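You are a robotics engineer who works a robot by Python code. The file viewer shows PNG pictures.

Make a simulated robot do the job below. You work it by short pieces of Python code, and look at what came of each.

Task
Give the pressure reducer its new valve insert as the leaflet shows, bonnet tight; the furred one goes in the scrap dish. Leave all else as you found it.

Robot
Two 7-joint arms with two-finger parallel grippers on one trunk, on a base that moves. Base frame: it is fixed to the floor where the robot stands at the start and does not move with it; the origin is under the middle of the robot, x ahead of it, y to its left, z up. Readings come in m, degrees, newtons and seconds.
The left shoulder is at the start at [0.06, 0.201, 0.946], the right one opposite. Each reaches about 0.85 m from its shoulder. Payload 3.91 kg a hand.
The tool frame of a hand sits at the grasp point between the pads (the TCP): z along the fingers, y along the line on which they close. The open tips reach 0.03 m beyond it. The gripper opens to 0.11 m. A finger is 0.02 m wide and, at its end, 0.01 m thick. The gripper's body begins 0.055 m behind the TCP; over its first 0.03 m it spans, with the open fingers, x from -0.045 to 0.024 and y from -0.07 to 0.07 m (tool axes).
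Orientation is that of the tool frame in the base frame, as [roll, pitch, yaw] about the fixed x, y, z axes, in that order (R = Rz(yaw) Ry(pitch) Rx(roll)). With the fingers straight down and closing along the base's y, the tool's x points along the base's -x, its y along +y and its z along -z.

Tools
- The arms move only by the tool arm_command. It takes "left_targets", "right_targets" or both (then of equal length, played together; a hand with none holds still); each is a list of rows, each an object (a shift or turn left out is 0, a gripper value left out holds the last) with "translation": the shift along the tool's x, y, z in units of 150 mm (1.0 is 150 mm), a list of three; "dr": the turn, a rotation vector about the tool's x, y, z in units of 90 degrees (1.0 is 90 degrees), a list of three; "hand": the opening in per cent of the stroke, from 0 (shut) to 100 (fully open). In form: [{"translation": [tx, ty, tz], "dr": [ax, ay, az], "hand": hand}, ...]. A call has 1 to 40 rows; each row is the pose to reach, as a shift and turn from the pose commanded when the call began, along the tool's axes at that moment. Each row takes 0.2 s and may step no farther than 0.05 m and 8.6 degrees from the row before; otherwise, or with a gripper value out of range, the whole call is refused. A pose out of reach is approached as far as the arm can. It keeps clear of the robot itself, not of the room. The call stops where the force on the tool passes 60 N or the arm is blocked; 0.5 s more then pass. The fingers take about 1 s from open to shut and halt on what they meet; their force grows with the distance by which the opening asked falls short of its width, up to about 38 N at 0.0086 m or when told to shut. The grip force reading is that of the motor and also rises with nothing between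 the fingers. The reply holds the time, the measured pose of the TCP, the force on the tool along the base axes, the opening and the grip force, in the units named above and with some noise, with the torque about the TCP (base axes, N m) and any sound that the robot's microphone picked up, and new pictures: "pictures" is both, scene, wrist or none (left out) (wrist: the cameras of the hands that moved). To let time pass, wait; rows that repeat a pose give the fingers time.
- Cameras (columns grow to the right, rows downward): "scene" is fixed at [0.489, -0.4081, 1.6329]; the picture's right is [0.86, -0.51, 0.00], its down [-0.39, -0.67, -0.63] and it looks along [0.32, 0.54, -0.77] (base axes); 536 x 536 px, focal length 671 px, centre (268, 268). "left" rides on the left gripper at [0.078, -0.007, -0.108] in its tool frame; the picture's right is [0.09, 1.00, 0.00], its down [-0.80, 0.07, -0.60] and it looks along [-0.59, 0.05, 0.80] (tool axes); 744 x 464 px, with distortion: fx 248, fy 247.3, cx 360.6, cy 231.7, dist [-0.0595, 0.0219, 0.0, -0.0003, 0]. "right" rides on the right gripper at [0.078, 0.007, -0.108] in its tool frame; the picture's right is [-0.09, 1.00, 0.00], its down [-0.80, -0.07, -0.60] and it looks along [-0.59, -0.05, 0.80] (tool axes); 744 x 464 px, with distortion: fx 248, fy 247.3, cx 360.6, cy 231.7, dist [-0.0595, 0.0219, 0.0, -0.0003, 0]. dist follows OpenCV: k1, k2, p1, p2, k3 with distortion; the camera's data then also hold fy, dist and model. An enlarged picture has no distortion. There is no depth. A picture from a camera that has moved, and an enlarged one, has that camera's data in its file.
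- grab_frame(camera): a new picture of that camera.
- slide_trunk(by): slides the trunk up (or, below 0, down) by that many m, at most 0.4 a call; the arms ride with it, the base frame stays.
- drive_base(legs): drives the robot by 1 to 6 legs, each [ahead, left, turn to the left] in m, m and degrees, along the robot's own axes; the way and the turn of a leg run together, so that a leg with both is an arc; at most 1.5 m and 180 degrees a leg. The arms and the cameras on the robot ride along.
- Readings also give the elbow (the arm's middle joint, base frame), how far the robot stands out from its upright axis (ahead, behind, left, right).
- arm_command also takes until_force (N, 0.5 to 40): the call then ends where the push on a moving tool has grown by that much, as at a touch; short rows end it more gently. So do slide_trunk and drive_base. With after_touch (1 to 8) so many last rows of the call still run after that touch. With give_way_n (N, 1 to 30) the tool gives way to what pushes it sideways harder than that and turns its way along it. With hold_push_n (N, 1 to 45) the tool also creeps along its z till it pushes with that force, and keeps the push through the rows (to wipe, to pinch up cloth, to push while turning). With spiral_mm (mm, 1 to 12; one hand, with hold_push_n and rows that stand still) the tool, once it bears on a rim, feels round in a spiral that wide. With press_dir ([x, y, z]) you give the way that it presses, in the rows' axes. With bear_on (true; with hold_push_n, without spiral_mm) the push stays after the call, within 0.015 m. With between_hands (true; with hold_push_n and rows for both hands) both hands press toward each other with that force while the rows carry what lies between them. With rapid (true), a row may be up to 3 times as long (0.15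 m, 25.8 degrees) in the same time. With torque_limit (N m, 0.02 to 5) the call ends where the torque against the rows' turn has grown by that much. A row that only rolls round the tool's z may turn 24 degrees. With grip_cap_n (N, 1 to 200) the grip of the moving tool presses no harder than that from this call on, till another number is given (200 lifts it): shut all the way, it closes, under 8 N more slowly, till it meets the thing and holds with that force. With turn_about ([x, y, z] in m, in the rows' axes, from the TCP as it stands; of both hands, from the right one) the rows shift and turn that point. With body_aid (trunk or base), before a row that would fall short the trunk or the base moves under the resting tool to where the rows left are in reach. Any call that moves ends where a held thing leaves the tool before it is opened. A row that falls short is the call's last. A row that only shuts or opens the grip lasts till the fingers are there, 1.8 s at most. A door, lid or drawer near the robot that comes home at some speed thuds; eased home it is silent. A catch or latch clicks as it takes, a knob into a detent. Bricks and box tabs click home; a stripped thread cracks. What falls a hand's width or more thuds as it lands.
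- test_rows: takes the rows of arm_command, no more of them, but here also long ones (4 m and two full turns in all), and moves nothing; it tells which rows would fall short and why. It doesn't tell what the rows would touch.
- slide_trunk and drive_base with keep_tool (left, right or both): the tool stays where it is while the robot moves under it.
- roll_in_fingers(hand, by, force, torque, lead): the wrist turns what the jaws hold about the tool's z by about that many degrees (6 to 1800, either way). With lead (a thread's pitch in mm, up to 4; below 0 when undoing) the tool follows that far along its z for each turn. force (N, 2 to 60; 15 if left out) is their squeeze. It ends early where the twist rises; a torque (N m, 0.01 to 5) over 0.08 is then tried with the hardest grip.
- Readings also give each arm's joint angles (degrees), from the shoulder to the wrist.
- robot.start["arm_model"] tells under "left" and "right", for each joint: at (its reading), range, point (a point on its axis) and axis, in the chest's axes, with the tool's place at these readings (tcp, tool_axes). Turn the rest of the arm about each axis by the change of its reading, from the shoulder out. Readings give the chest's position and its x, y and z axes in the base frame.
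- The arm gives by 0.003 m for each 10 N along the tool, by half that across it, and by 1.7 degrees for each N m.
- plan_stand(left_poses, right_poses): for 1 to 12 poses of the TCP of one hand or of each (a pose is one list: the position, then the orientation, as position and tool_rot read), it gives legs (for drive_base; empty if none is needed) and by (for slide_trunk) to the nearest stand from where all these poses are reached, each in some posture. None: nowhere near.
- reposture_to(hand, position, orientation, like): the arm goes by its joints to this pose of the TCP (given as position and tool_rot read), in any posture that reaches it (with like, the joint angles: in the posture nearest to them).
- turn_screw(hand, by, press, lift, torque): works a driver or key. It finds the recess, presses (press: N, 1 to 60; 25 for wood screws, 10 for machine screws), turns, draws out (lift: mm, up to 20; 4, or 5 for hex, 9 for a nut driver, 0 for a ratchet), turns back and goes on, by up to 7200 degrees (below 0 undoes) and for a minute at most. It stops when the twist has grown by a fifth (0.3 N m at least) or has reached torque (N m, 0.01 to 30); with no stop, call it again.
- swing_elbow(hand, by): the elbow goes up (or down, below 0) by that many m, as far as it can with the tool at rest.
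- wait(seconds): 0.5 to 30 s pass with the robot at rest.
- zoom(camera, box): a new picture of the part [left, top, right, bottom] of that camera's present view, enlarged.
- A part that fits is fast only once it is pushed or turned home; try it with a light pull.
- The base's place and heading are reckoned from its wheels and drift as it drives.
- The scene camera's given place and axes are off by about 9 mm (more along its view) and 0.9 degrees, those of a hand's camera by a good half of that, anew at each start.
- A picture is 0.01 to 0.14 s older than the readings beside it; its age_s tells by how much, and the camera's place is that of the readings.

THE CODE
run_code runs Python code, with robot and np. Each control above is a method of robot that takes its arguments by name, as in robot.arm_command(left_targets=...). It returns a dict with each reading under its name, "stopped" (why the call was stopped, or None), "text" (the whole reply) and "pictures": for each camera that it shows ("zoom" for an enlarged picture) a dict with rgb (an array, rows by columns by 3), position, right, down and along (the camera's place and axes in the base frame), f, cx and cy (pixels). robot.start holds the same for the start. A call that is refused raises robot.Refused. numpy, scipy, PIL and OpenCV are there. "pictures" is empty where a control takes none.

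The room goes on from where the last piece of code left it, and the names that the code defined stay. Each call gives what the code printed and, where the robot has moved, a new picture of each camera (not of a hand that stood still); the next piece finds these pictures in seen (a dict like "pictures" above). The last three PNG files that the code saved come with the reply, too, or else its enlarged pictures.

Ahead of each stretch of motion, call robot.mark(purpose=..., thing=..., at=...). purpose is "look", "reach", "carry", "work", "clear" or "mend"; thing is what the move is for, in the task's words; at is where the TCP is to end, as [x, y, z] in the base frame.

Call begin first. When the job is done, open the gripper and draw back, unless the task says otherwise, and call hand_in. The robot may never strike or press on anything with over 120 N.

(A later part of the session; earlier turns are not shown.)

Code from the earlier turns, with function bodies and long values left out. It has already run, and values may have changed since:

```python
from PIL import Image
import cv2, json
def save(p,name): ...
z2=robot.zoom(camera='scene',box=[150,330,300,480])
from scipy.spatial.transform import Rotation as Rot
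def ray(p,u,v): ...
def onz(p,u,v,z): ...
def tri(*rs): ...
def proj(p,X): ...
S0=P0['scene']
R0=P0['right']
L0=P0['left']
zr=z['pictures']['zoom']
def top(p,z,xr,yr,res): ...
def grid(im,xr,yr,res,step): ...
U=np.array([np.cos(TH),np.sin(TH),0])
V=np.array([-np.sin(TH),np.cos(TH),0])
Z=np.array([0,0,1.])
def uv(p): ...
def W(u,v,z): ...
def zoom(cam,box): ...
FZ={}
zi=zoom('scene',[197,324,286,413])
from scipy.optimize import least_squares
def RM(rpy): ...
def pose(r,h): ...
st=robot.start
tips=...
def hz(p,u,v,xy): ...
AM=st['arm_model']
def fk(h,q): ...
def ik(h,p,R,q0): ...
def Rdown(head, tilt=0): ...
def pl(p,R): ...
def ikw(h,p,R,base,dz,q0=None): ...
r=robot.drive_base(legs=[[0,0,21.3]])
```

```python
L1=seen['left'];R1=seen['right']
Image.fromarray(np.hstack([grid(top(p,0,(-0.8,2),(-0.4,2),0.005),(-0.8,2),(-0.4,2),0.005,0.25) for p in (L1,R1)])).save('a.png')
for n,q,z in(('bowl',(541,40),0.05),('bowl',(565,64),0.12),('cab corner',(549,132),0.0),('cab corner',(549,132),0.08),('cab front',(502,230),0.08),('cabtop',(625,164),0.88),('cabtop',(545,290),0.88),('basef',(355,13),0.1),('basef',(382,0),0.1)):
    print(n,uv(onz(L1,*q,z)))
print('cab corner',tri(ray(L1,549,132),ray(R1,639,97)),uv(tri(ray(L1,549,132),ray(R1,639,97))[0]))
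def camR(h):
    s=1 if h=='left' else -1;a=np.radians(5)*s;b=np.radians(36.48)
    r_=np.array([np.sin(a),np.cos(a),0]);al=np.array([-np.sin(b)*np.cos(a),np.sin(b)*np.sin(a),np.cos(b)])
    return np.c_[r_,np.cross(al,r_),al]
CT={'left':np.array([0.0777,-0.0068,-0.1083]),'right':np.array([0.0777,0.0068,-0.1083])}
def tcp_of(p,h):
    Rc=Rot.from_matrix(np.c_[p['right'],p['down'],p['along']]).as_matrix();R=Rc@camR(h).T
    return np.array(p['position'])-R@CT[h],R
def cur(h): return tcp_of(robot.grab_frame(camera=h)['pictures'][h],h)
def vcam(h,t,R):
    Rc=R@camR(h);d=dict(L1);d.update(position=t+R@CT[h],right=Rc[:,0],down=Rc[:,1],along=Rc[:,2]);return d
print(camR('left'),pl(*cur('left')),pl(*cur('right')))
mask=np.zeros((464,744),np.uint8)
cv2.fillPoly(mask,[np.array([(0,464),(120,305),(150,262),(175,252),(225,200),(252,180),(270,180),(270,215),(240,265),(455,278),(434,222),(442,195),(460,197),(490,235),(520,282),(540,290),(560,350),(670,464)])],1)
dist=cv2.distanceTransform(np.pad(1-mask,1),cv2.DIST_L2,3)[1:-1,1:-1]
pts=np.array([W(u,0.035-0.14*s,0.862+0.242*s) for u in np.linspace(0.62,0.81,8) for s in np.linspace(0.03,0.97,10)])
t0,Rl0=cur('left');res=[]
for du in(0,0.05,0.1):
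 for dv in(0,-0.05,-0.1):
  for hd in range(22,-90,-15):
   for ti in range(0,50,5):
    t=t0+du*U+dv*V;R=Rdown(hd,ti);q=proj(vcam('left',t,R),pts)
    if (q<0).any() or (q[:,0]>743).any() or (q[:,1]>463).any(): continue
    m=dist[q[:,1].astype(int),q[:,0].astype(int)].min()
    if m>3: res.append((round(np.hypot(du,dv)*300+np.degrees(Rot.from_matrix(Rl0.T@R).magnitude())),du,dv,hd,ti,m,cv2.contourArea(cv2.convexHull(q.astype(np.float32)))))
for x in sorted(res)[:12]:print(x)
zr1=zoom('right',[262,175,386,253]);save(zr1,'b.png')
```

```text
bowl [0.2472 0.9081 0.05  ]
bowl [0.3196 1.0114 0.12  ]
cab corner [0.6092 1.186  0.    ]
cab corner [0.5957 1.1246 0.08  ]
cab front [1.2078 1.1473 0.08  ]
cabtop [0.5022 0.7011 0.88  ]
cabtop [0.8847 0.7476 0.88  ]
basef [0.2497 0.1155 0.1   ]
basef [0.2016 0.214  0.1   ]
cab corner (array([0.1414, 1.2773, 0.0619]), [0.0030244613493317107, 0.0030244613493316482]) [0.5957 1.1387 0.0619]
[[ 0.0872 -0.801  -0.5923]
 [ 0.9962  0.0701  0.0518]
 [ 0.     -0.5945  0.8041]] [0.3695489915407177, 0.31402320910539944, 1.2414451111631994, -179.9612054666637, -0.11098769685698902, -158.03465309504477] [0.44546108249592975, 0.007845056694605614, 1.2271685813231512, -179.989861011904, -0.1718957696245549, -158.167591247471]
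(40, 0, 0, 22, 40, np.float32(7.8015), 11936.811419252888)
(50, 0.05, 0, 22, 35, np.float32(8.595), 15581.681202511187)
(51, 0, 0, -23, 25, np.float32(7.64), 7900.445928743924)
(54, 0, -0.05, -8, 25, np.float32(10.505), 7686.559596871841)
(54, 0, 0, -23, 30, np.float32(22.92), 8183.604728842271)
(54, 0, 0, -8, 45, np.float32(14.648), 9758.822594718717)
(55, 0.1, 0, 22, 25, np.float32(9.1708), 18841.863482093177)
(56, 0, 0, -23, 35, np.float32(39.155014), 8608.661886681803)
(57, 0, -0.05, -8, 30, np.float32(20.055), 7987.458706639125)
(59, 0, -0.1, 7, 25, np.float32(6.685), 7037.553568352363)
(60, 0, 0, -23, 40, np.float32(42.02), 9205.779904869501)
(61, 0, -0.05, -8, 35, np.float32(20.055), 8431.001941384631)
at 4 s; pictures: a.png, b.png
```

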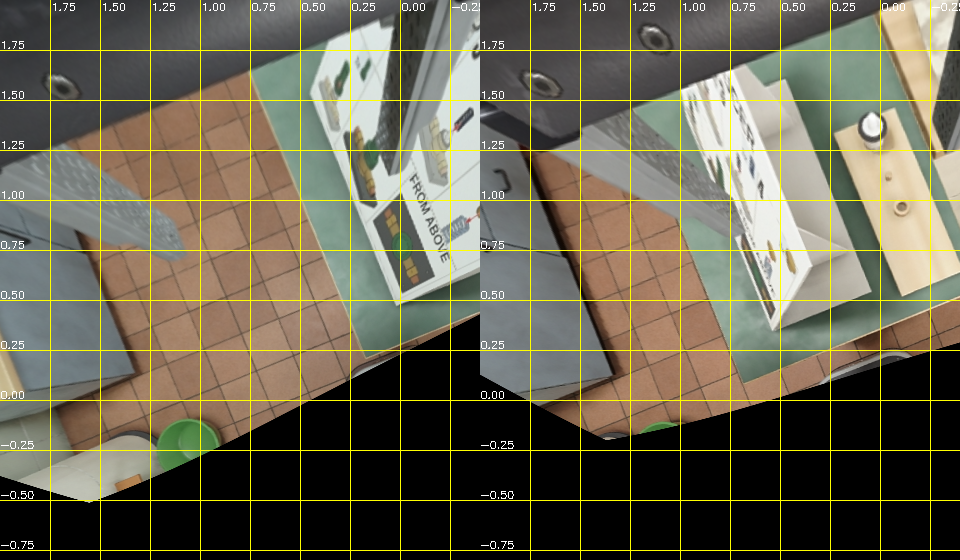

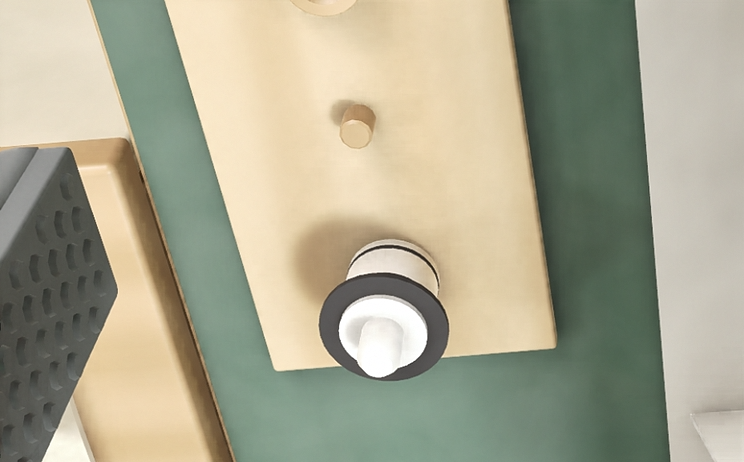

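```python
from math import comb
OPEN={'left':100.,'right':100.}
def ease(n):
    s=np.arange(1,n+1)/n
    return 0.5*(s*s*(3-2*s))+0.5*s if n>2 else s
def curve(P,rad=0.04):
    # polyline with rounded corners
    P=[np.array(p,float) for p in P];out=[P[0]]
    for i in range(1,len(P)-1):
        a,b,c=P[i-1],P[i],P[i+1];la=np.linalg.norm(a-b);lc=np.linalg.norm(c-b)
        rr=rad[i-1] if hasattr(rad,'__len__') else rad
        p0=b+(a-b)/la*min(rr,la*(0.5 if i>1 else 0.95));p2=b+(c-b)/lc*min(rr,lc*(0.5 if i<len(P)-2 else 0.95))
        for s in np.linspace(0,1,15): out.append((1-s)**2*p0+2*s*(1-s)*b+s*s*p2)
    out.append(P[-1]);out=np.array(out)
    L=np.r_[0,np.cumsum(np.linalg.norm(np.diff(out,axis=0),axis=1))]
    return out,L
def plan(h,pts,R=None,hand=None,n=None,step=0.03,rad=0.04,hw=(0,0.7),rw=(0,1),start=None):
    t0,R0_=cur(h) if start is None else start
    C,L=curve([t0]+list(pts),rad)
    rv=np.zeros(3) if R is None else Rot.from_matrix(R0_.T@R).as_rotvec()
    need=int(max(np.ceil(L[-1]/step),np.ceil(np.degrees(np.linalg.norm(rv))/(6.3*(rw[1]-rw[0]))),2))
    if n is None: n=need
    rows=[]
    for s in ease(n):
        p=np.array([np.interp(s*L[-1],L,C[:,k]) for k in range(3)])
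        sr=np.clip((s-rw[0])/(rw[1]-rw[0]),0,1)
        row={'translation':[float(x) for x in R0_.T@(p-t0)/0.15],'dr':[float(x) for x in rv*sr/(np.pi/2)]}
        if hand is not None:
            sh=np.clip((s-hw[0])/(hw[1]-hw[0]),0,1);row['hand']=float(OPEN[h]+(hand-OPEN[h])*sh)
        rows.append(row)
    return rows
def brief(r,h):
    t,R=cur(h)
    print(h,'stop:',r['stopped'],'| tcp',t.round(4),'uv',uv(t).round(4),'rpy',np.round(pl(t,R)[3:],2),'F',r[h+'_ft_force'],'T',r[h+'_wrist_torque'],'open',r[h+'_opening'],'grip',r[h+'_grip_force'],{k:v for k,v in r.items() if k not in st and k!='taken'})
def go(h,pts,R=None,hand=None,n=None,step=0.03,rad=0.04,hw=(0,0.7),rw=(0,1),**kw):
    rows=plan(h,pts,R,hand,n,step,rad,hw,rw)
    r=robot.arm_command(**{h+'_targets':rows},**kw)
    if hand is not None: OPEN[h]=hand
    brief(r,h);return r
def mark(p,t,at): robot.mark(purpose=p,thing=t,at=[float(x) for x in at])
X,e=tri(ray(zi,268,242),ray(zr1,384,327));print(X,e)
tr_=np.array([X[0],X[1],1.005]);tl_=t0+0.07*U
ra=plan('right',[W(0.59,-0.26,1.19),tr_],Rdown(21.5),hand=45,n=14,rad=0.1)
la=plan('left',[tl_],Rdown(-15,30),n=14)
print(robot.test_rows(left_targets=la,right_targets=ra)['text'])
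mark('look','leaflet',tl_)
r=robot.arm_command(left_targets=la,right_targets=ra);OPEN['right']=45
brief(r,'left');brief(r,'right');print(tr_,tl_)
```

```text
[ 0.6928 -0.0004  0.894 ] [0.00746071194806246, 0.007460711948062272]
every row is in reach
left stop: None | tcp [0.4333 0.3381 1.2419] uv [0.5265 0.1577 1.2419] rpy [-179.98   29.92  164.71] F [-0.7, 0.5, 0.2] T [0.02, -0.03, -0.01] open 0.1099 grip 0.1 {"left joints allow a turn about the tool's z of": [160.0, -200.0], "right joints allow a turn about the tool's z of": [180.0, -180.0]}
right stop: None | tcp [0.6926 0.0001 1.0101] uv [ 0.6453 -0.2515  1.0101] rpy [-179.92    0.05 -158.43] F [-0.4, 0.5, -0.1] T [0.0, 0.03, -0.01] open 0.0489 grip 0.1 {"left joints allow a turn about the tool's z of": [160.0, -200.0], "right joints allow a turn about the tool's z of": [180.0, -180.0]}
[ 0.6928 -0.0004  1.005 ] [0.4348 0.3395 1.2414]
at 8 s; pictures: scene, right, left
```

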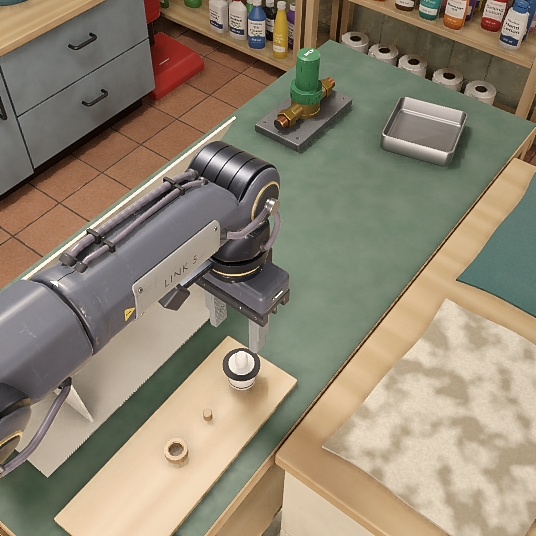

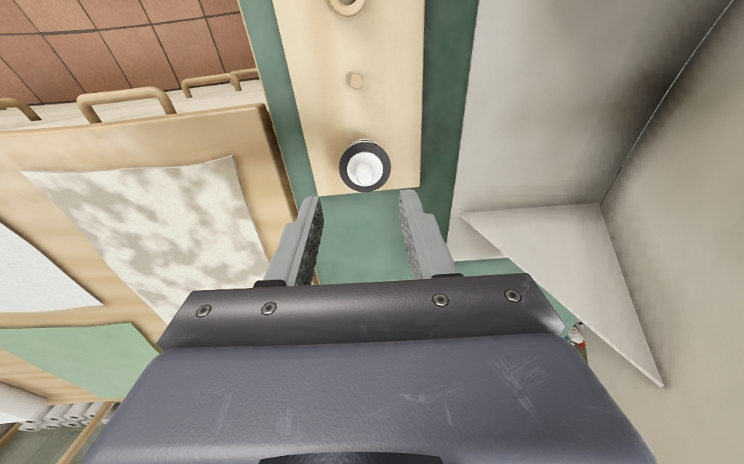

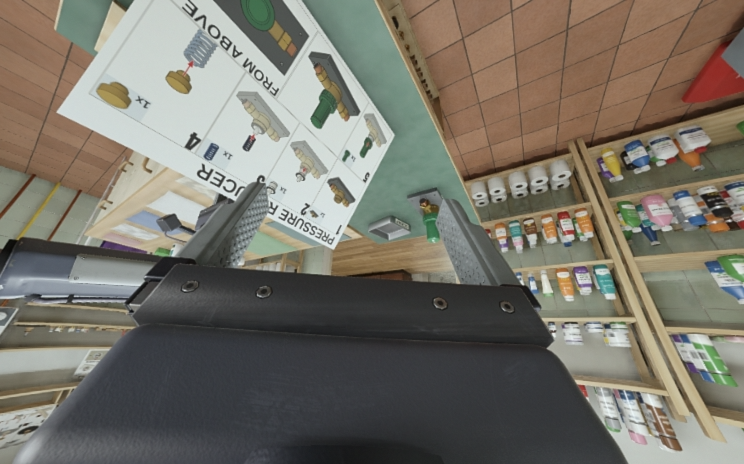

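```python
print(r['text'])
L2=seen['left'];R2=seen['right']
zl=zoom('left',[180,60,480,247]);zl2=zoom('left',[262,150,402,238]);zl3=zoom('left',[280,90,420,178])
def leaf(p,res=0.0003):
    us=np.arange(0.85,0.40,-res);ss=np.arange(1.1,-0.1,-res/0.28)
    S_,U_=np.meshgrid(ss,us,indexing='ij')
    Pw=U_.ravel()[:,None]*U+(0.035-0.14*S_.ravel())[:,None]*V+(0.862+0.242*S_.ravel())[:,None]*Z
    q=proj(p,Pw).astype(np.float32)
    return cv2.remap(p['rgb'],q[:,0].reshape(S_.shape),q[:,1].reshape(S_.shape),cv2.INTER_CUBIC)
im=leaf(L2)
for p in(zl,zl2,zl3):
    j=leaf(p);m=cv2.erode((j.sum(2)>0).astype(np.uint8),np.ones((5,5)))>0;im[m]=j[m]
Image.fromarray(im).save('a.png')
zr2=zoom('right',[290,130,440,224]);save(zr2,'b.png')
zs2=zoom('scene',[185,290,291,396]);save(zs2,'c.png')
zl4=zoom('left',[350,175,474,253])
```

```text
t: 7.7
left_position: [0.4335, 0.3391, 1.2413]
left_tool_rot: [179.9, 30.1, 164.8]
left_ft_force: [-0.7, 0.5, 0.2]
left_wrist_torque: [0.02, -0.03, -0.01]
left_opening: 0.1099
left_grip_force: 0.1
left_joint angles: [-8.3, 15.1, 10.1, 73.1, -11.1, 69.8, -22.1]
left_elbow: [0.0231, 0.336, 1.377]
right_position: [0.6925, -0.0019, 1.0096]
right_tool_rot: [-180.0, 0.0, -158.4]
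right_ft_force: [-0.4, 0.5, -0.1]
right_wrist_torque: [0.0, 0.03, -0.01]
right_opening: 0.0489
right_grip_force: 0.1
right_joint angles: [1.2, 53.2, 2.4, 44.6, -22.2, 82.7, 3.4]
right_elbow: [0.4093, -0.1331, 1.2509]
left joints allow a turn about the tool's z of: [160.0, -200.0]
right joints allow a turn about the tool's z of: [180.0, -180.0]
trunk travel left (down, up): [-0.51, 0.08]
robot x, y, heading: [-0.0006, -0.0009, 21.8]
stands out: [0.688, 0.287, 0.374, 0.342]
chest position: [0.0025, 0.001, 1.0666]
chest axes: [[0.928, 0.3725, -0.0023], [-0.3725, 0.928, 0.0], [0.0022, 0.0009, 1.0]]
at 8 s; pictures: a.png, b.png, c.png
```

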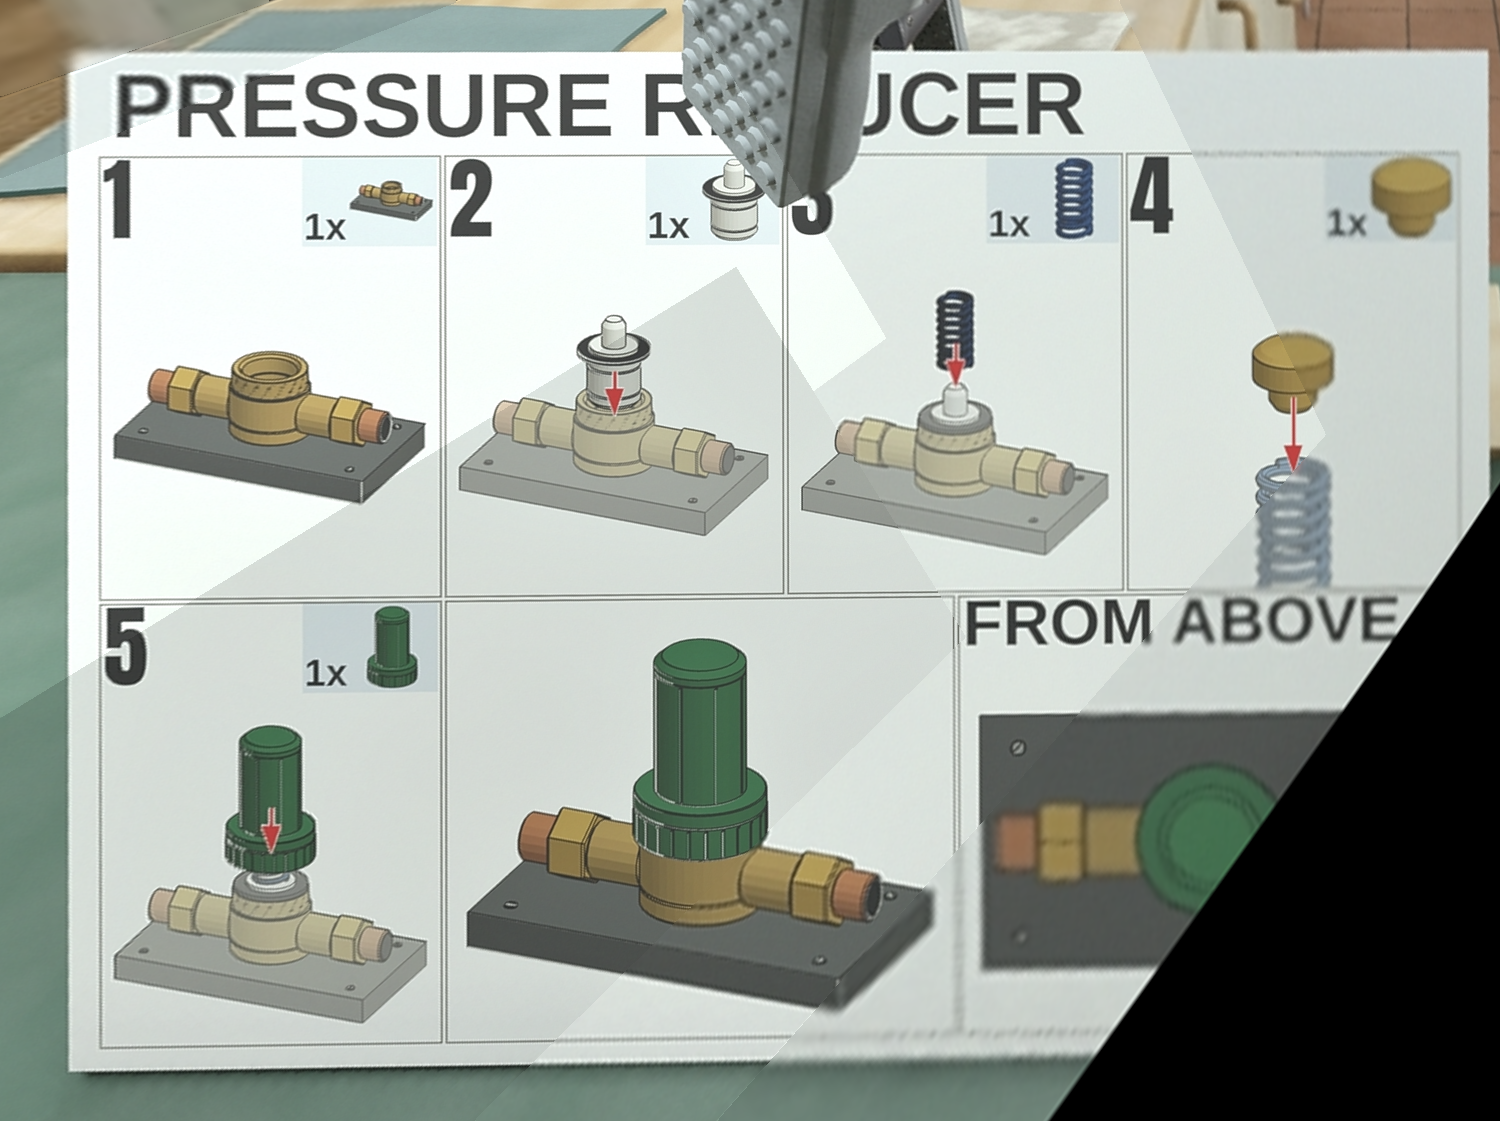

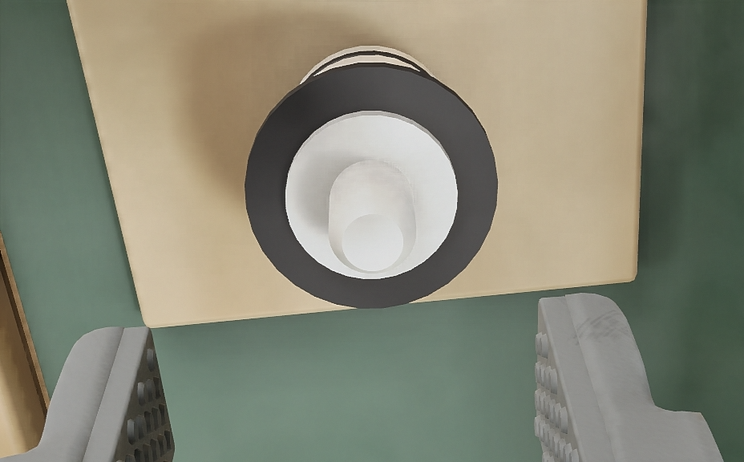

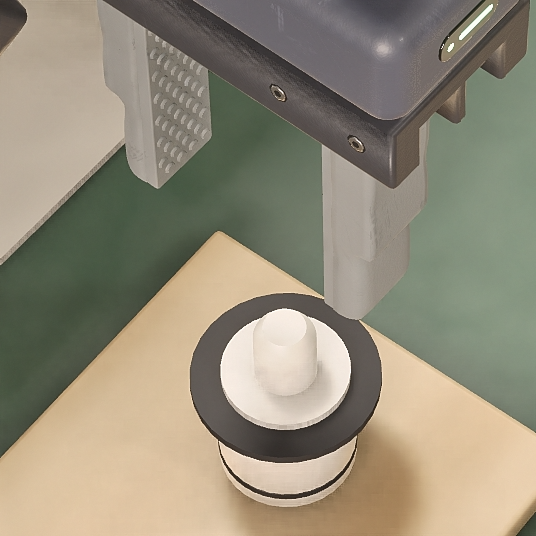

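```python
from scipy.ndimage import map_coordinates,gaussian_filter
def edge_ellipse(p,cx,cy,a,b,ang=0,arcs=((0,360),),w=5,n=48):
    im=gaussian_filter(p['rgb'].astype(float),(0.7,0.7,0));out=[];c,s=np.cos(np.radians(ang)),np.sin(np.radians(ang));M=np.array([[c,-s],[s,c]])
    for a0,a1 in arcs:
        for t in np.radians(np.arange(a0,a1,360/n)):
            q=np.array([cx,cy])+M@[a*np.cos(t),b*np.sin(t)];nn=M@[b*np.cos(t),a*np.sin(t)];nn/=np.linalg.norm(nn)
            ss=np.arange(-w,w+.01,0.2);xy=q+ss[:,None]*nn
            pr=np.stack([map_coordinates(im[...,k],[xy[:,1],xy[:,0]],order=1,mode='nearest') for k in range(3)],1)
            g=np.linalg.norm(pr[6:]-pr[:-6],axis=1);out.append(xy[3+np.argmax(g)])
    return np.array(out)
SN={};OB=[];PT={};CI={}
def snap(name,h,p,stand,r=None):
    t,R=tcp_of(p,h)
    if r is not None: t=(t+np.array(r[h+'_position']))/2
    SN[name]=dict(h=h,t=t,R=R,stand=stand,op=None if r is None else r[h+'_opening'])
def nrm(p,q):
    q=np.atleast_2d(q);Rc=np.c_[p['right'],p['down'],p['along']]
    d=np.array([np.linalg.solve(Rc,ray(p,*x)[1]) for x in q]);return d/d[:,2:3]
def obs(cam,p,kind,key,q,sig=1.0): OB.append(dict(cam=cam,kind=kind,key=key,d=nrm(p,q),w=p['f']/sig))
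PAR={}
def rv(x): return cv2.Rodrigues(np.array(x,float))[0]
SR=Rot.from_matrix(np.c_[S0['right'],S0['down'],S0['along']]).as_matrix()
STC={0:np.zeros(3),1:np.zeros(3)};STS={0:[1e-5]*3,1:[0.003,0.003,0.01]}
def toolw(P,n):
    s=SN[n];d=P['s_'+n];b=P['b_%d'%s['stand']];Rb=rv([0,0,b[2]]);c=STC[s['stand']]
    return Rb@(s['t']+d[:3]-c)+c+[b[0],b[1],0],Rb@rv(d[3:])@s['R']
def camw(P,n):
    if n=='scene': return S0['position']+P['scene'][:3],rv(P['scene'][3:])@SR
    t,R=toolw(P,n);h=SN[n]['h'];e=P['he_'+h]
    return t+R@(CT[h]+e[:3]),R@rv(e[3:])@camR(h)
def tipw(P,n,sx,sy):
    t,R=toolw(P,n);return t+R@[sx*(0.0095+P['tip'][0]),sy*(SN[n]['op']/2+P['tip'][1]),0.03]
def circ(P,key):
    # key=(axis,name): axis 'T:snap:ax' rides in a tool
    ax,nm=key;a=P['a_'+ax];zc=P['z_'+ax+nm][0];rr=P['r_'+nm][0]
    return np.array([a[0],a[1],zc]),rr
def addc(ax,nm,c,rr):
    PAR.setdefault('a_'+ax,np.array(c[:2],float));PAR.setdefault('z_'+ax+nm,np.array([c[2]],float));PAR.setdefault('r_'+nm,np.array([rr],float))
XTRA=[]
def resid(P,split=False):
    out=[];cc={}
    for o in OB:
        if o['cam'] not in cc: cc[o['cam']]=camw(P,o['cam'])
        c,Rc=cc[o['cam']]
        if o['kind']=='circ':
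            C,rr=circ(P,o['key']);d=o['d']@Rc.T;s=(C[2]-c[2])/d[:,2];X=c+d*s[:,None]-C
            out.append((np.hypot(X[:,0],X[:,1])-rr)/s*o['w']*np.sqrt(min(1,12/len(d))))
        else:
            X=P['p_'+o['key']] if o['kind']=='pt' else tipw(P,*o['key'])
            x=Rc.T@(X-c);out.append((x[:2]/x[2]-o['d'][0,:2])*o['w'])
    if split: return out
    for k,v in P.items():
        if k=='scene': out.append(v/np.r_[[0.009]*3,[0.012]*3])
        elif k.startswith('he_'): out.append(v/np.r_[[0.004]*3,[0.007]*3])
        elif k.startswith('s_'): out.append(v/np.r_[[0.0008]*3,[0.0018]*3])
        elif k.startswith('b_'): out.append(v/np.array(STS[int(k[2:])]))
        elif k=='tip': out.append(v/[0.001,0.0003])
        else: out.append((v-PAR[k])/0.1)
    for f in XTRA: out.append(np.atleast_1d(f(P)))
    return np.concatenate(out)
def solve(free=None,show=2.5):
    for k,n in [('scene',6),('he_left',6),('he_right',6),('tip',2)]+[('s_'+n,6) for n in SN]+[('b_%d'%i,3) for i in STS]: PAR.setdefault(k,np.zeros(n))
    for o in OB:
        if o['kind']=='pt' and 'p_'+o['key'] not in PAR:
            rs=[]
            for o2 in OB:
                if o2['kind']=='pt' and o2['key']==o['key']:
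                    c,Rc=camw(PAR,o2['cam']);d=Rc@o2['d'][0];rs.append((c,d/np.linalg.norm(d)))
            PAR['p_'+o['key']]=tri(*rs)[0]
    ks=[k for k in PAR if free is None or k in free];ix=np.cumsum([0]+[len(PAR[k]) for k in ks])
    def un(x):
        P=dict(PAR);P.update({k:x[ix[i]:ix[i+1]] for i,k in enumerate(ks)});return P
    x=np.concatenate([PAR[k] for k in ks])
    for it in range(6):
        f0=resid(un(x))
        if it in(0,1,3): J=np.stack([(resid(un(x+1e-6*e))-f0)/1e-6 for e in np.eye(len(x))],1)
        w=np.ones(len(f0)) if it<2 else 1/np.maximum(1,np.abs(f0)/2)
        H=J.T@(J*w[:,None]);x=x-np.linalg.solve(H,J.T@(w*f0))
    PAR.update(un(x));sd=np.sqrt(np.diag(np.linalg.inv(H)))
    global SD;SD={k:sd[ix[i]:ix[i+1]] for i,k in enumerate(ks)}
    for o,e in zip(OB,resid(PAR,True)):
        if np.abs(e).max()>show: print('  big',o['cam'],o['key'],e.round(1) if len(e)==2 else np.abs(e).max().round(1))
    print('rms',np.sqrt(np.mean(resid(PAR)**2)).round(2))
snap('R0','right',R0,0,st);snap('L0','left',L0,0,st)
snap('R1','right',R1,1,{'right_position':[0.4462,0.0074,1.2292],'right_opening':0.11});snap('L1','left',L1,1,{'left_position':[0.3688,0.3135,1.2395],'left_opening':0.11})
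snap('R2','right',R2,1,r);snap('L2','left',L2,1,r)
for k,pts in tips.items():
    n='L0' if k[0]=='l' else 'R0';sy=-1 if k[1]=='1' else 1
    obs(n,FZ[k],'tip',(n,1,sy),pts[0],1.5);obs(n,FZ[k],'tip',(n,-1,sy),pts[1],1.5)
zr2t=zoom('right',[298,165,422,243]);save(zr2t,'a.png')
e1=edge_ellipse(zr2,371.5,185,126,123);e2=edge_ellipse(zi,268,242,114,98,arcs=((170,370),));e3=edge_ellipse(zr1,384,327,65,54)
def dots(p,*es):
    im=p['rgb'].copy()
    for e in es:
        for q in np.atleast_2d(e): cv2.circle(im,(int(round(q[0])),int(round(q[1]))),1,(255,0,0),-1)
    return im
Image.fromarray(np.vstack([dots(zr2,e1),dots(zr1,e3)])).save('b.png')
zs2t=zoom('scene',[195,285,284,374]);Image.fromarray(cv2.resize(zs2t['rgb'],None,fx=2,fy=2,interpolation=cv2.INTER_CUBIC)).save('c.png')
```

```text
at 8 s; pictures: a.png, b.png, c.png
```

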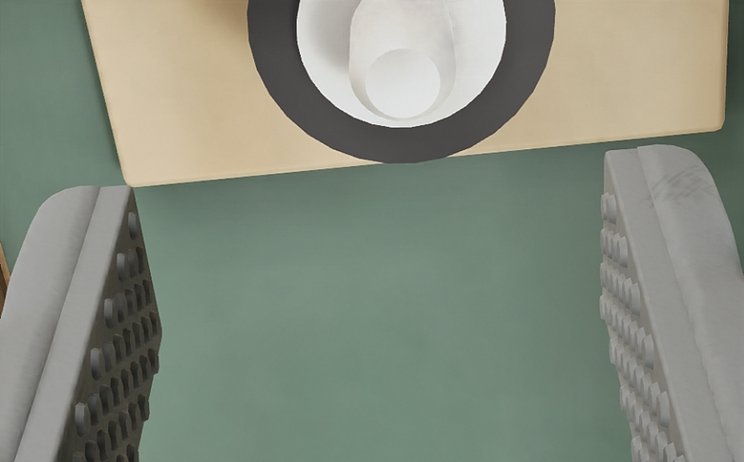

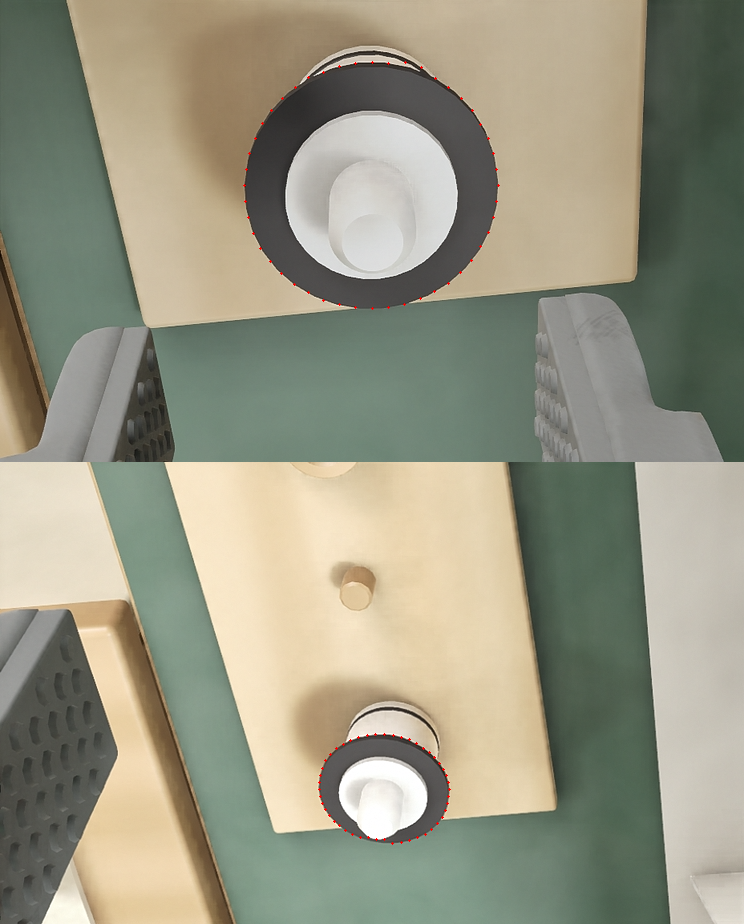

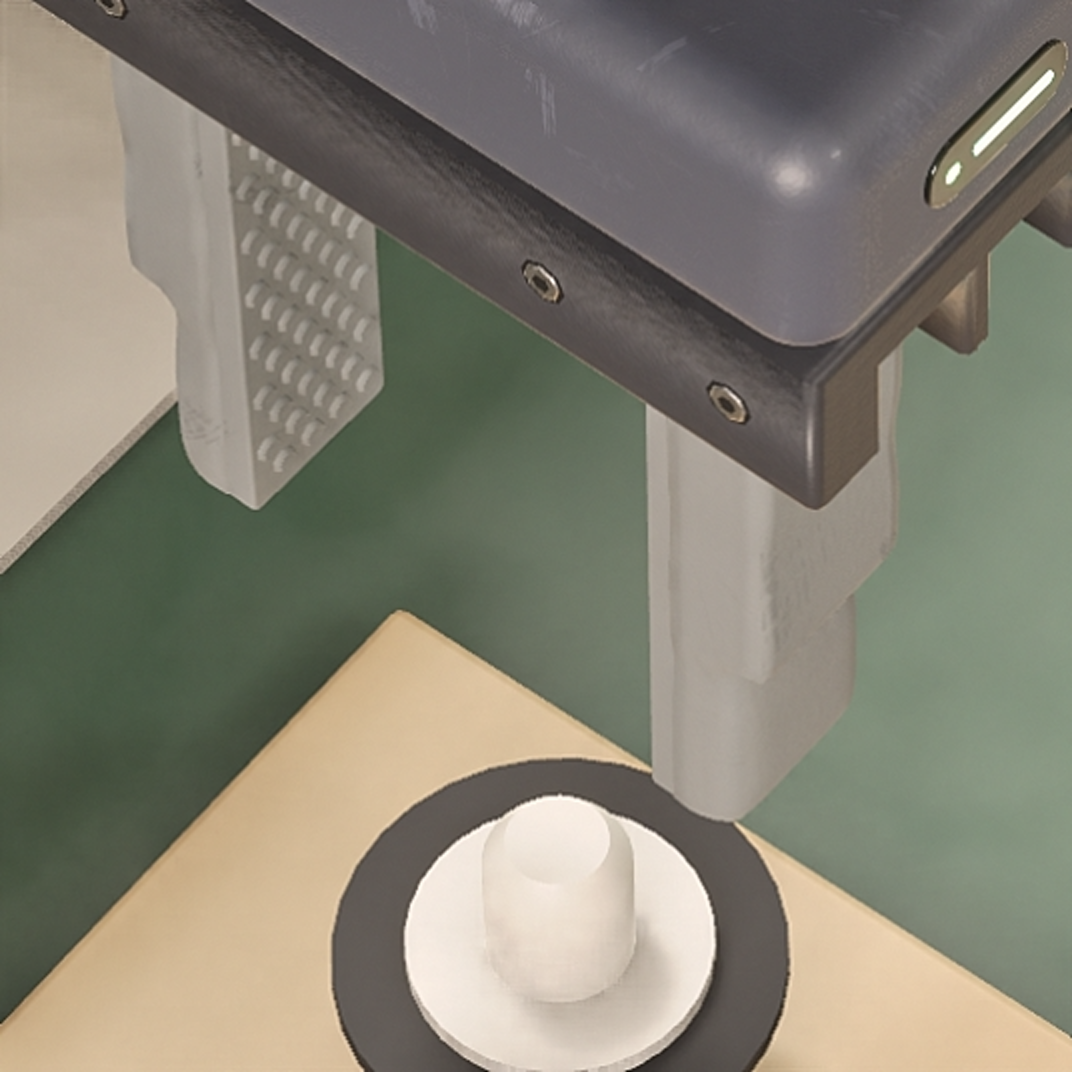

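```python
import inspect
zs1=z2['pictures']['zoom']
obs('R2',zr2t,'tip',('R2',1,-1),(131,186),1.5);obs('R2',zr2t,'tip',('R2',-1,-1),(162,333),2)
obs('R2',zr2t,'tip',('R2',1,1),(605,151),1.5);obs('R2',zr2t,'tip',('R2',-1,1),(602,302),4)
obs('scene',zs2t,'tip',('R2',1,1),(257/2,510/2),1);obs('scene',zs2t,'tip',('R2',-1,1),(383/2,386/2),1);obs('scene',zs2t,'tip',('R2',1,-1),(652/2,779/2),1)
addc('new','dia',[0.685,-0.005,0.905],0.024);addc('new','stemtop',[0.685,-0.005,0.928],0.0053);addc('new','disc',[0.685,-0.005,0.909],0.016)
obs('R2',zr2,'circ',('new','dia'),edge_ellipse(zr2,371.5,185,126,123,arcs=((-20,200),)),0.7)
obs('R1',zr1,'circ',('new','dia'),edge_ellipse(zr1,384,327,65,54,arcs=((-10,70),(120,190))),0.7)
obs('scene',zi,'circ',('new','dia'),e2,0.7)
obs('R2',zr2,'circ',('new','disc'),edge_ellipse(zr2,371.5,196,86,83,arcs=((-15,195),),w=4),0.7)
obs('scene',zi,'circ',('new','disc'),edge_ellipse(zi,268,233,77,66,arcs=((170,240),(300,370)),w=3),0.7)
obs('R2',zr2t,'circ',('new','stemtop'),[(402,48),(364,84),(441,84),(403,119)],1.5)
obs('scene',zs2t,'circ',('new','stemtop'),np.array([(557,796),(504,840),(610,838),(557,884)])/2,1)
obs('scene',zs2t,'pt','bfl',(200,305),1.5);obs('R2',zr2t,'pt','bfl',(724,128),2);obs('R1',zr1,'pt','bfl',(556,347),1.5)
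obs('scene',zs1,'pt','peg',(205.5,294.5));obs('R1',zr1,'pt','peg',(356,134));obs('R0',zr,'pt','peg',(369,325));obs('R2',R2,'pt','peg',(356,79.5),1)
obs('scene',zs1,'pt','ring',(93.5,424));obs('R0',zr,'pt','ring',(348.5,276));obs('R1',R1,'pt','ring',(315.5,170),1)
obs('scene',zs2t,'pt','scr1',(541/2,282/2));obs('R2',R2,'pt','scr1',(268.5,308),1)
obs('scene',zs2t,'pt','scr2',(728/2,402/2));obs('R2',R2,'pt','scr2',(203,311),1)
obs('R0',R0,'pt','tnr',(333,142));obs('R1',R1,'pt','tnr',(243,67));obs('L0',L0,'pt','tnr',(102,84))
obs('R1',R1,'pt','tnl',(535,37));obs('L1',L1,'pt','tnl',(349,18))
obs('scene',S0,'pt','lft',(235,118));obs('L2',L2,'pt','lft',(333,248))
obs('L0',L0,'pt','lnt',(121,133));obs('L1',L1,'pt','lnt',(21,51),1.5);obs('L2',L2,'pt','lnt',(57,112),1.5)
obs('L0',L0,'pt','lnb',(390,41));obs('L1',L1,'pt','lnb',(295,65));obs('R1',R1,'pt','lnb',(473,91))
_res=resid
def resid(P,split=False):
    out=_res(P,split)
    return out
PAR['tip']=np.zeros(2)
def tipw(P,n,sx,sy):
    t,R=toolw(P,n);return t+R@[sx*(0.0095+P['tip'][0]),sy*(SN[n]['op']/2+3*P['tip'][1]),0.03]
solve()
for k in PAR: print(k,PAR[k],SD[k])
t,R=toolw(PAR,'R2');print(t,R.T@(circ(PAR,('new','disc'))[0]-t),R.T@(circ(PAR,('new','stemtop'))[0]-t))
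```

```text
rms 0.39
a_new [ 0.699  -0.0008] [0.0013 0.0014]
z_newdia [0.8972] [0.0012]
r_dia [0.0245] [0.0001]
z_newstemtop [0.919] [0.0011]
r_stemtop [0.0056] [0.0001]
z_newdisc [0.8998] [0.0012]
r_disc [0.0166] [0.0001]
tip [0.0002 0.0003] [0.0001 0.    ]
scene [-0.0052 -0.0042  0.004   0.0074 -0.0201  0.0004] [0.0031 0.0027 0.003  0.0034 0.0031 0.0052]
he_left [ 0.0026  0.0035 -0.0008  0.0051  0.0011 -0.0082] [0.0006 0.0007 0.0005 0.0034 0.0037 0.0022]
he_right [ 0.0053  0.0002 -0.0006  0.0009 -0.0051 -0.0061] [0.0005 0.0004 0.0005 0.0022 0.0029 0.0016]
s_R0 [ 0.0002  0.0004  0.0004  0.0007 -0.0007  0.0005] [0.0007 0.0008 0.0008 0.0018 0.0017 0.0017]
s_L0 [-0.0001 -0.0003  0.0003 -0.0004  0.0002 -0.0005] [0.0007 0.0007 0.0007 0.0017 0.0017 0.0017]
s_R1 [ 0.0002 -0.     -0.0001  0.0003 -0.0001  0.0003] [0.0007 0.0007 0.0007 0.0016 0.0016 0.0016]
s_L1 [-0.0001  0.0001 -0.0002  0.0002  0.0003  0.0001] [0.0007 0.0008 0.0008 0.0017 0.0017 0.0017]
s_R2 [-0.0001 -0.0002 -0.0005 -0.0006 -0.0002 -0.0003] [0.0007 0.0007 0.0007 0.0016 0.0017 0.0018]
s_L2 [-0.      0.      0.0001 -0.     -0.0002  0.    ] [0.0007 0.0008 0.0008 0.0018 0.0018 0.0017]
b_0 [0. 0. 0.] [0. 0. 0.]
b_1 [-0.0003 -0.0007 -0.0074] [0.001  0.002  0.0036]
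p_bfl [0.7173 0.0717 0.8568] [0.0015 0.0017 0.0021]
p_peg [ 0.6342 -0.0279  0.8721] [0.0013 0.0012 0.0014]
p_ring [ 0.5796 -0.0509  0.8695] [0.0014 0.0013 0.0022]
p_scr1 [ 0.6793 -0.0389  1.0736] [0.0012 0.0013 0.0008]
p_scr2 [ 0.6869 -0.0583  1.0737] [0.0012 0.0013 0.0008]
p_tnr [ 0.4414 -0.2036  0.8457] [0.0015 0.002  0.0041]
p_tnl [0.2641 0.2377 0.8497] [0.0019 0.0018 0.0044]
p_lft [0.8047 0.1981 1.1139] [0.0022 0.0028 0.0023]
p_lnt [0.4159 0.0447 1.1171] [0.0017 0.0042 0.0041]
p_lnb [0.3612 0.1829 0.8527] [0.0014 0.0013 0.0045]
[ 0.6922 -0.0069  1.0093] [-0.0085  0.0034  0.1095] [-0.0085  0.0034  0.0904]
at 8 s; pictures: none, as the robot has not moved
```

```python
def go(h,pts,R=None,hand=None,n=None,step=0.03,rad=0.04,hw=(0,0.7),rw=(0,1),start=None,hold=0,**kw):
    rows=plan(h,pts,R,hand,n,step,rad,hw,rw,start=start if start is not None else now(h))
    rows+=[dict(rows[-1]) for _ in range(hold)]
    r=robot.arm_command(**{h+'_targets':rows},**kw)
    if hand is not None: OPEN[h]=hand
    brief(r,h);return r
STAND=1
def o2w(t,R):
    b=PAR['b_%d'%STAND];Rb=rv([0,0,b[2]]);c=STC[STAND];return Rb@(t-c)+c+[b[0],b[1],0],Rb@R
def w2o(t):
    b=PAR['b_%d'%STAND];Rb=rv([0,0,b[2]]);c=STC[STAND];return Rb.T@(np.array(t)-c-[b[0],b[1],0])+c
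def now(h): return o2w(*cur(h))
def mark(p,t,at): robot.mark(purpose=p,thing=t,at=[float(x) for x in w2o(at)])
def brief(r,h):
    t,R=now(h)
    print(h,'stop:',r['stopped'],'| tcp',t.round(4),'read',o2w(*pose(r,h))[0].round(4),'uv',uv(t).round(4),'rpy',np.round(pl(t,R)[3:],2),'F',r[h+'_ft_force'],'T',r[h+'_wrist_torque'],'open',r[h+'_opening'],'grip',r[h+'_grip_force'],{k:v for k,v in r.items() if k not in st and 'joints allow' not in k})
s=toolw(PAR,'R2');g=circ(PAR,('new','disc'))[0]+[0,0,0.0325]
mark('reach','new valve insert',g)
r=go('right',[g+[0,0,0.035],g],hand=32,n=6,rad=0.02,start=s);print(g)
zr3=zoom('right',[298,170,422,248]);save(zr3,'a.png')
zs3=zoom('scene',[197,314,286,403]);save(zs3,'b.png')
```

```text
right stop: None | tcp [0.6992 0.     0.9298] read [ 0.699  -0.0004  0.9299] uv [ 0.6514 -0.2539  0.9298] rpy [-179.99   -0.16 -158.95] F [-0.6, 1.4, -1.0] T [0.04, 0.01, -0.03] open 0.0348 grip 0.0 {}
[ 0.699  -0.0008  0.9323]
at 9 s; pictures: scene, right, a.png, b.png
```

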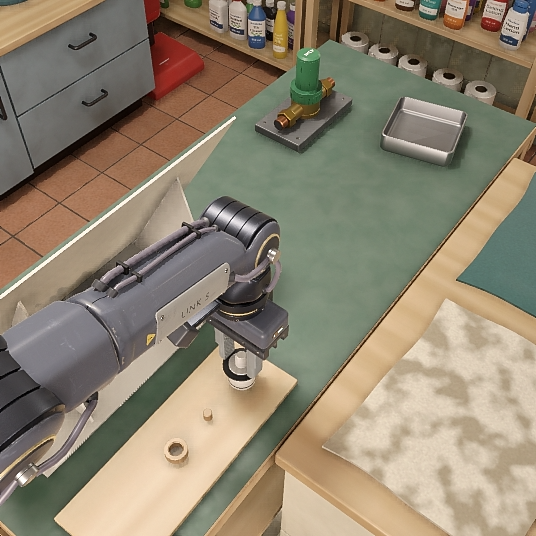

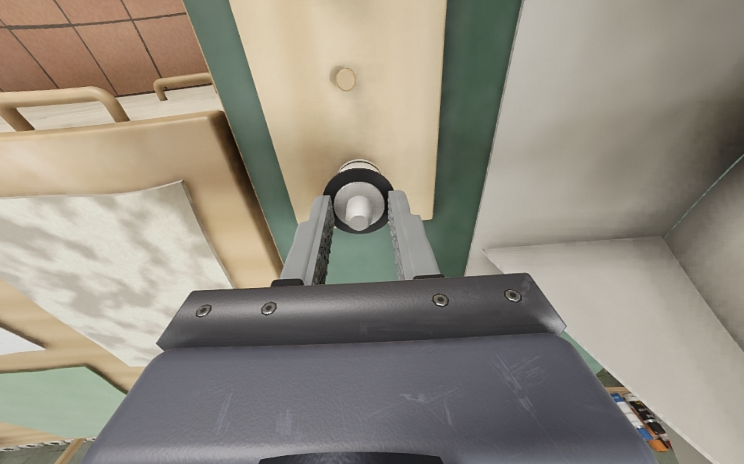

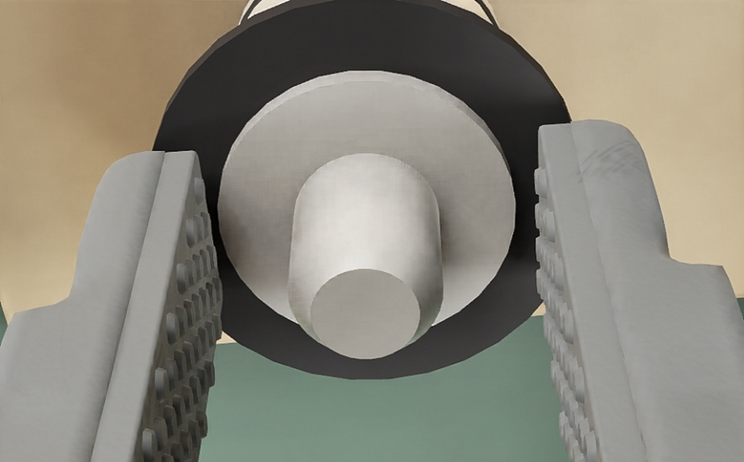

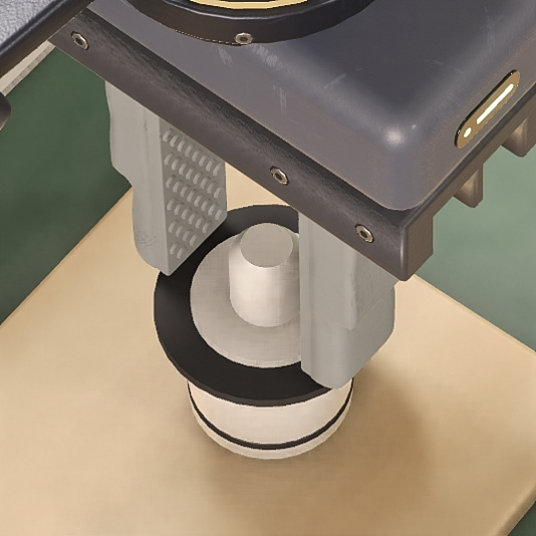

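```python
R3=seen['right'];snap('R3','right',R3,1,r)
obs('R3',zr3,'tip',('R3',1,-1),(196,151),1.5);obs('R3',zr3,'tip',('R3',1,1),(538,125),1.5)
obs('scene',zs3,'tip',('R3',1,1),(169,276),1);obs('scene',zs3,'tip',('R3',-1,1),(227,218),1);obs('scene',zs3,'tip',('R3',1,-1),(301,370),1)
obs('R3',zr3,'circ',('new','disc'),edge_ellipse(zr3,366,205,148,130,ang=-5,arcs=((-10,50),(135,195)),w=7),0.7)
obs('R3',zr3,'circ',('new','stemtop'),edge_ellipse(zr3,366,313.5,55,45,arcs=((0,360),),w=4),0.7)
obs('R3',R3,'pt','peg',(345.5,78.5),1)
obs('scene',zs3,'pt','scr1b',(279,175.5));obs('R3',R3,'pt','scr1b',(268.5,308),1)
obs('scene',zs3,'pt','scr2b',(364,233));obs('R3',R3,'pt','scr2b',(203,311),1)
solve()
t,R=toolw(PAR,'R3');print(t,R.T@(circ(PAR,('new','disc'))[0]-t),R.T@(circ(PAR,('new','stemtop'))[0]-t),PAR['he_right'],PAR['r_dia'])
```

```text
big R3 ('new', 'stemtop') 2.6
rms 0.43
[ 0.6988 -0.0002  0.9301] [-0.0002 -0.0008  0.0303] [-0.0002 -0.0009  0.0112] [ 0.0054  0.0004 -0.0007  0.0017 -0.0056 -0.0057] [0.0245]
at 9 s; pictures: none, as the robot has not moved
```

```python
def row(t=(0,0,0),dr=(0,0,0),hand=None):
    d={'translation':[float(x)/0.15 for x in t],'dr':[float(x)/90 for x in dr]}
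    if hand is not None: d['hand']=float(hand)
    return d
def rel(h,rows,**kw):
    r=robot.arm_command(**{h+'_targets':rows},**kw)
    for x in rows:
        if 'hand' in x: OPEN[h]=x['hand']
    brief(r,h);return r
r=rel('right',[row((0,-0.0006,0.0017),hand=32),row((0,-0.0006,0.0017),hand=0)],grip_cap_n=30)
zr4=zoom('right',[298,160,422,238]);save(zr4,'a.png')
zs4=zoom('scene',[197,314,286,403]);save(zs4,'b.png')
```

```text
right stop: None | tcp [ 0.6993 -0.0003  0.9282] read [ 0.6987 -0.001   0.9284] uv [ 0.6514 -0.2543  0.9282] rpy [ 179.63    0.04 -158.87] F [-0.1, 1.7, 0.8] T [0.03, 0.01, 0.01] open 0.0316 grip 29.2 {}
at 10 s; pictures: scene, right, a.png, b.png
```

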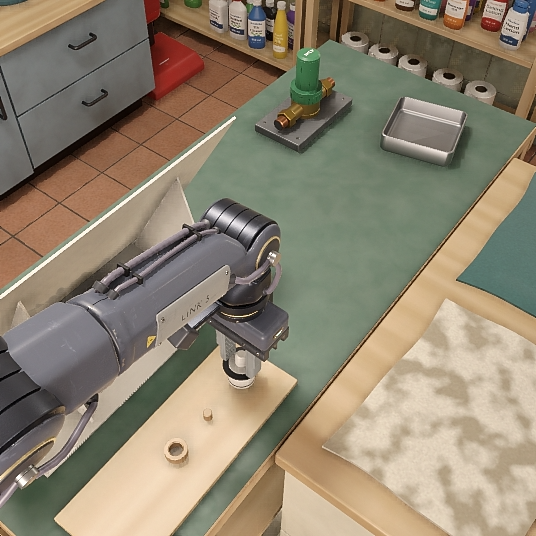

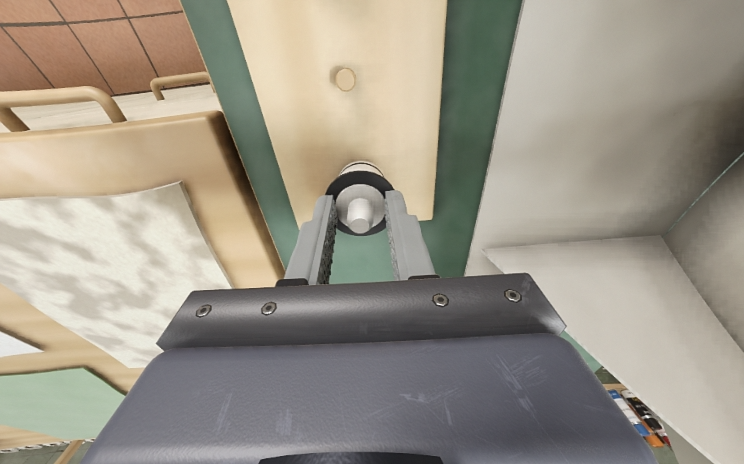

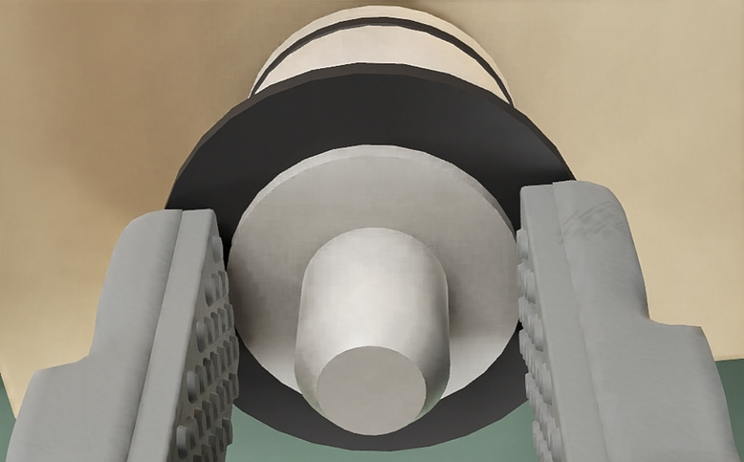

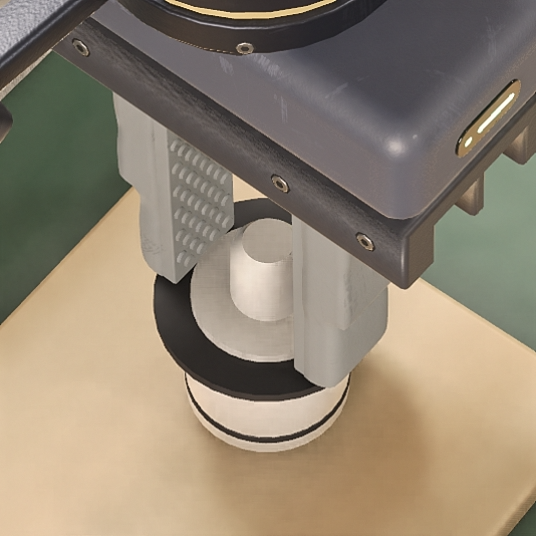

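```python
mark('mend','new valve insert',g)
r=rel('right',[row(hand=34),row((-0.0006,0,-0.002),hand=34),row((-0.0012,0.0002,-0.0037),hand=34)])
R5=robot.grab_frame(camera='right')['pictures']['right']
zr5=zoom('right',[298,160,422,238]);save(zr5,'a.png')
zs5=zoom('scene',[197,314,286,403]);save(zs5,'b.png')
```

```text
right stop: None | tcp [ 0.7008 -0.0003  0.9318] read [0.6997 0.0007 0.9312] uv [ 0.6529 -0.2548  0.9318] rpy [-179.97    0.4  -158.88] F [0.0, -0.1, 0.4] T [0.0, 0.03, -0.03] open 0.0373 grip 0.0 {}
at 12 s; pictures: scene, right, a.png, b.png
```

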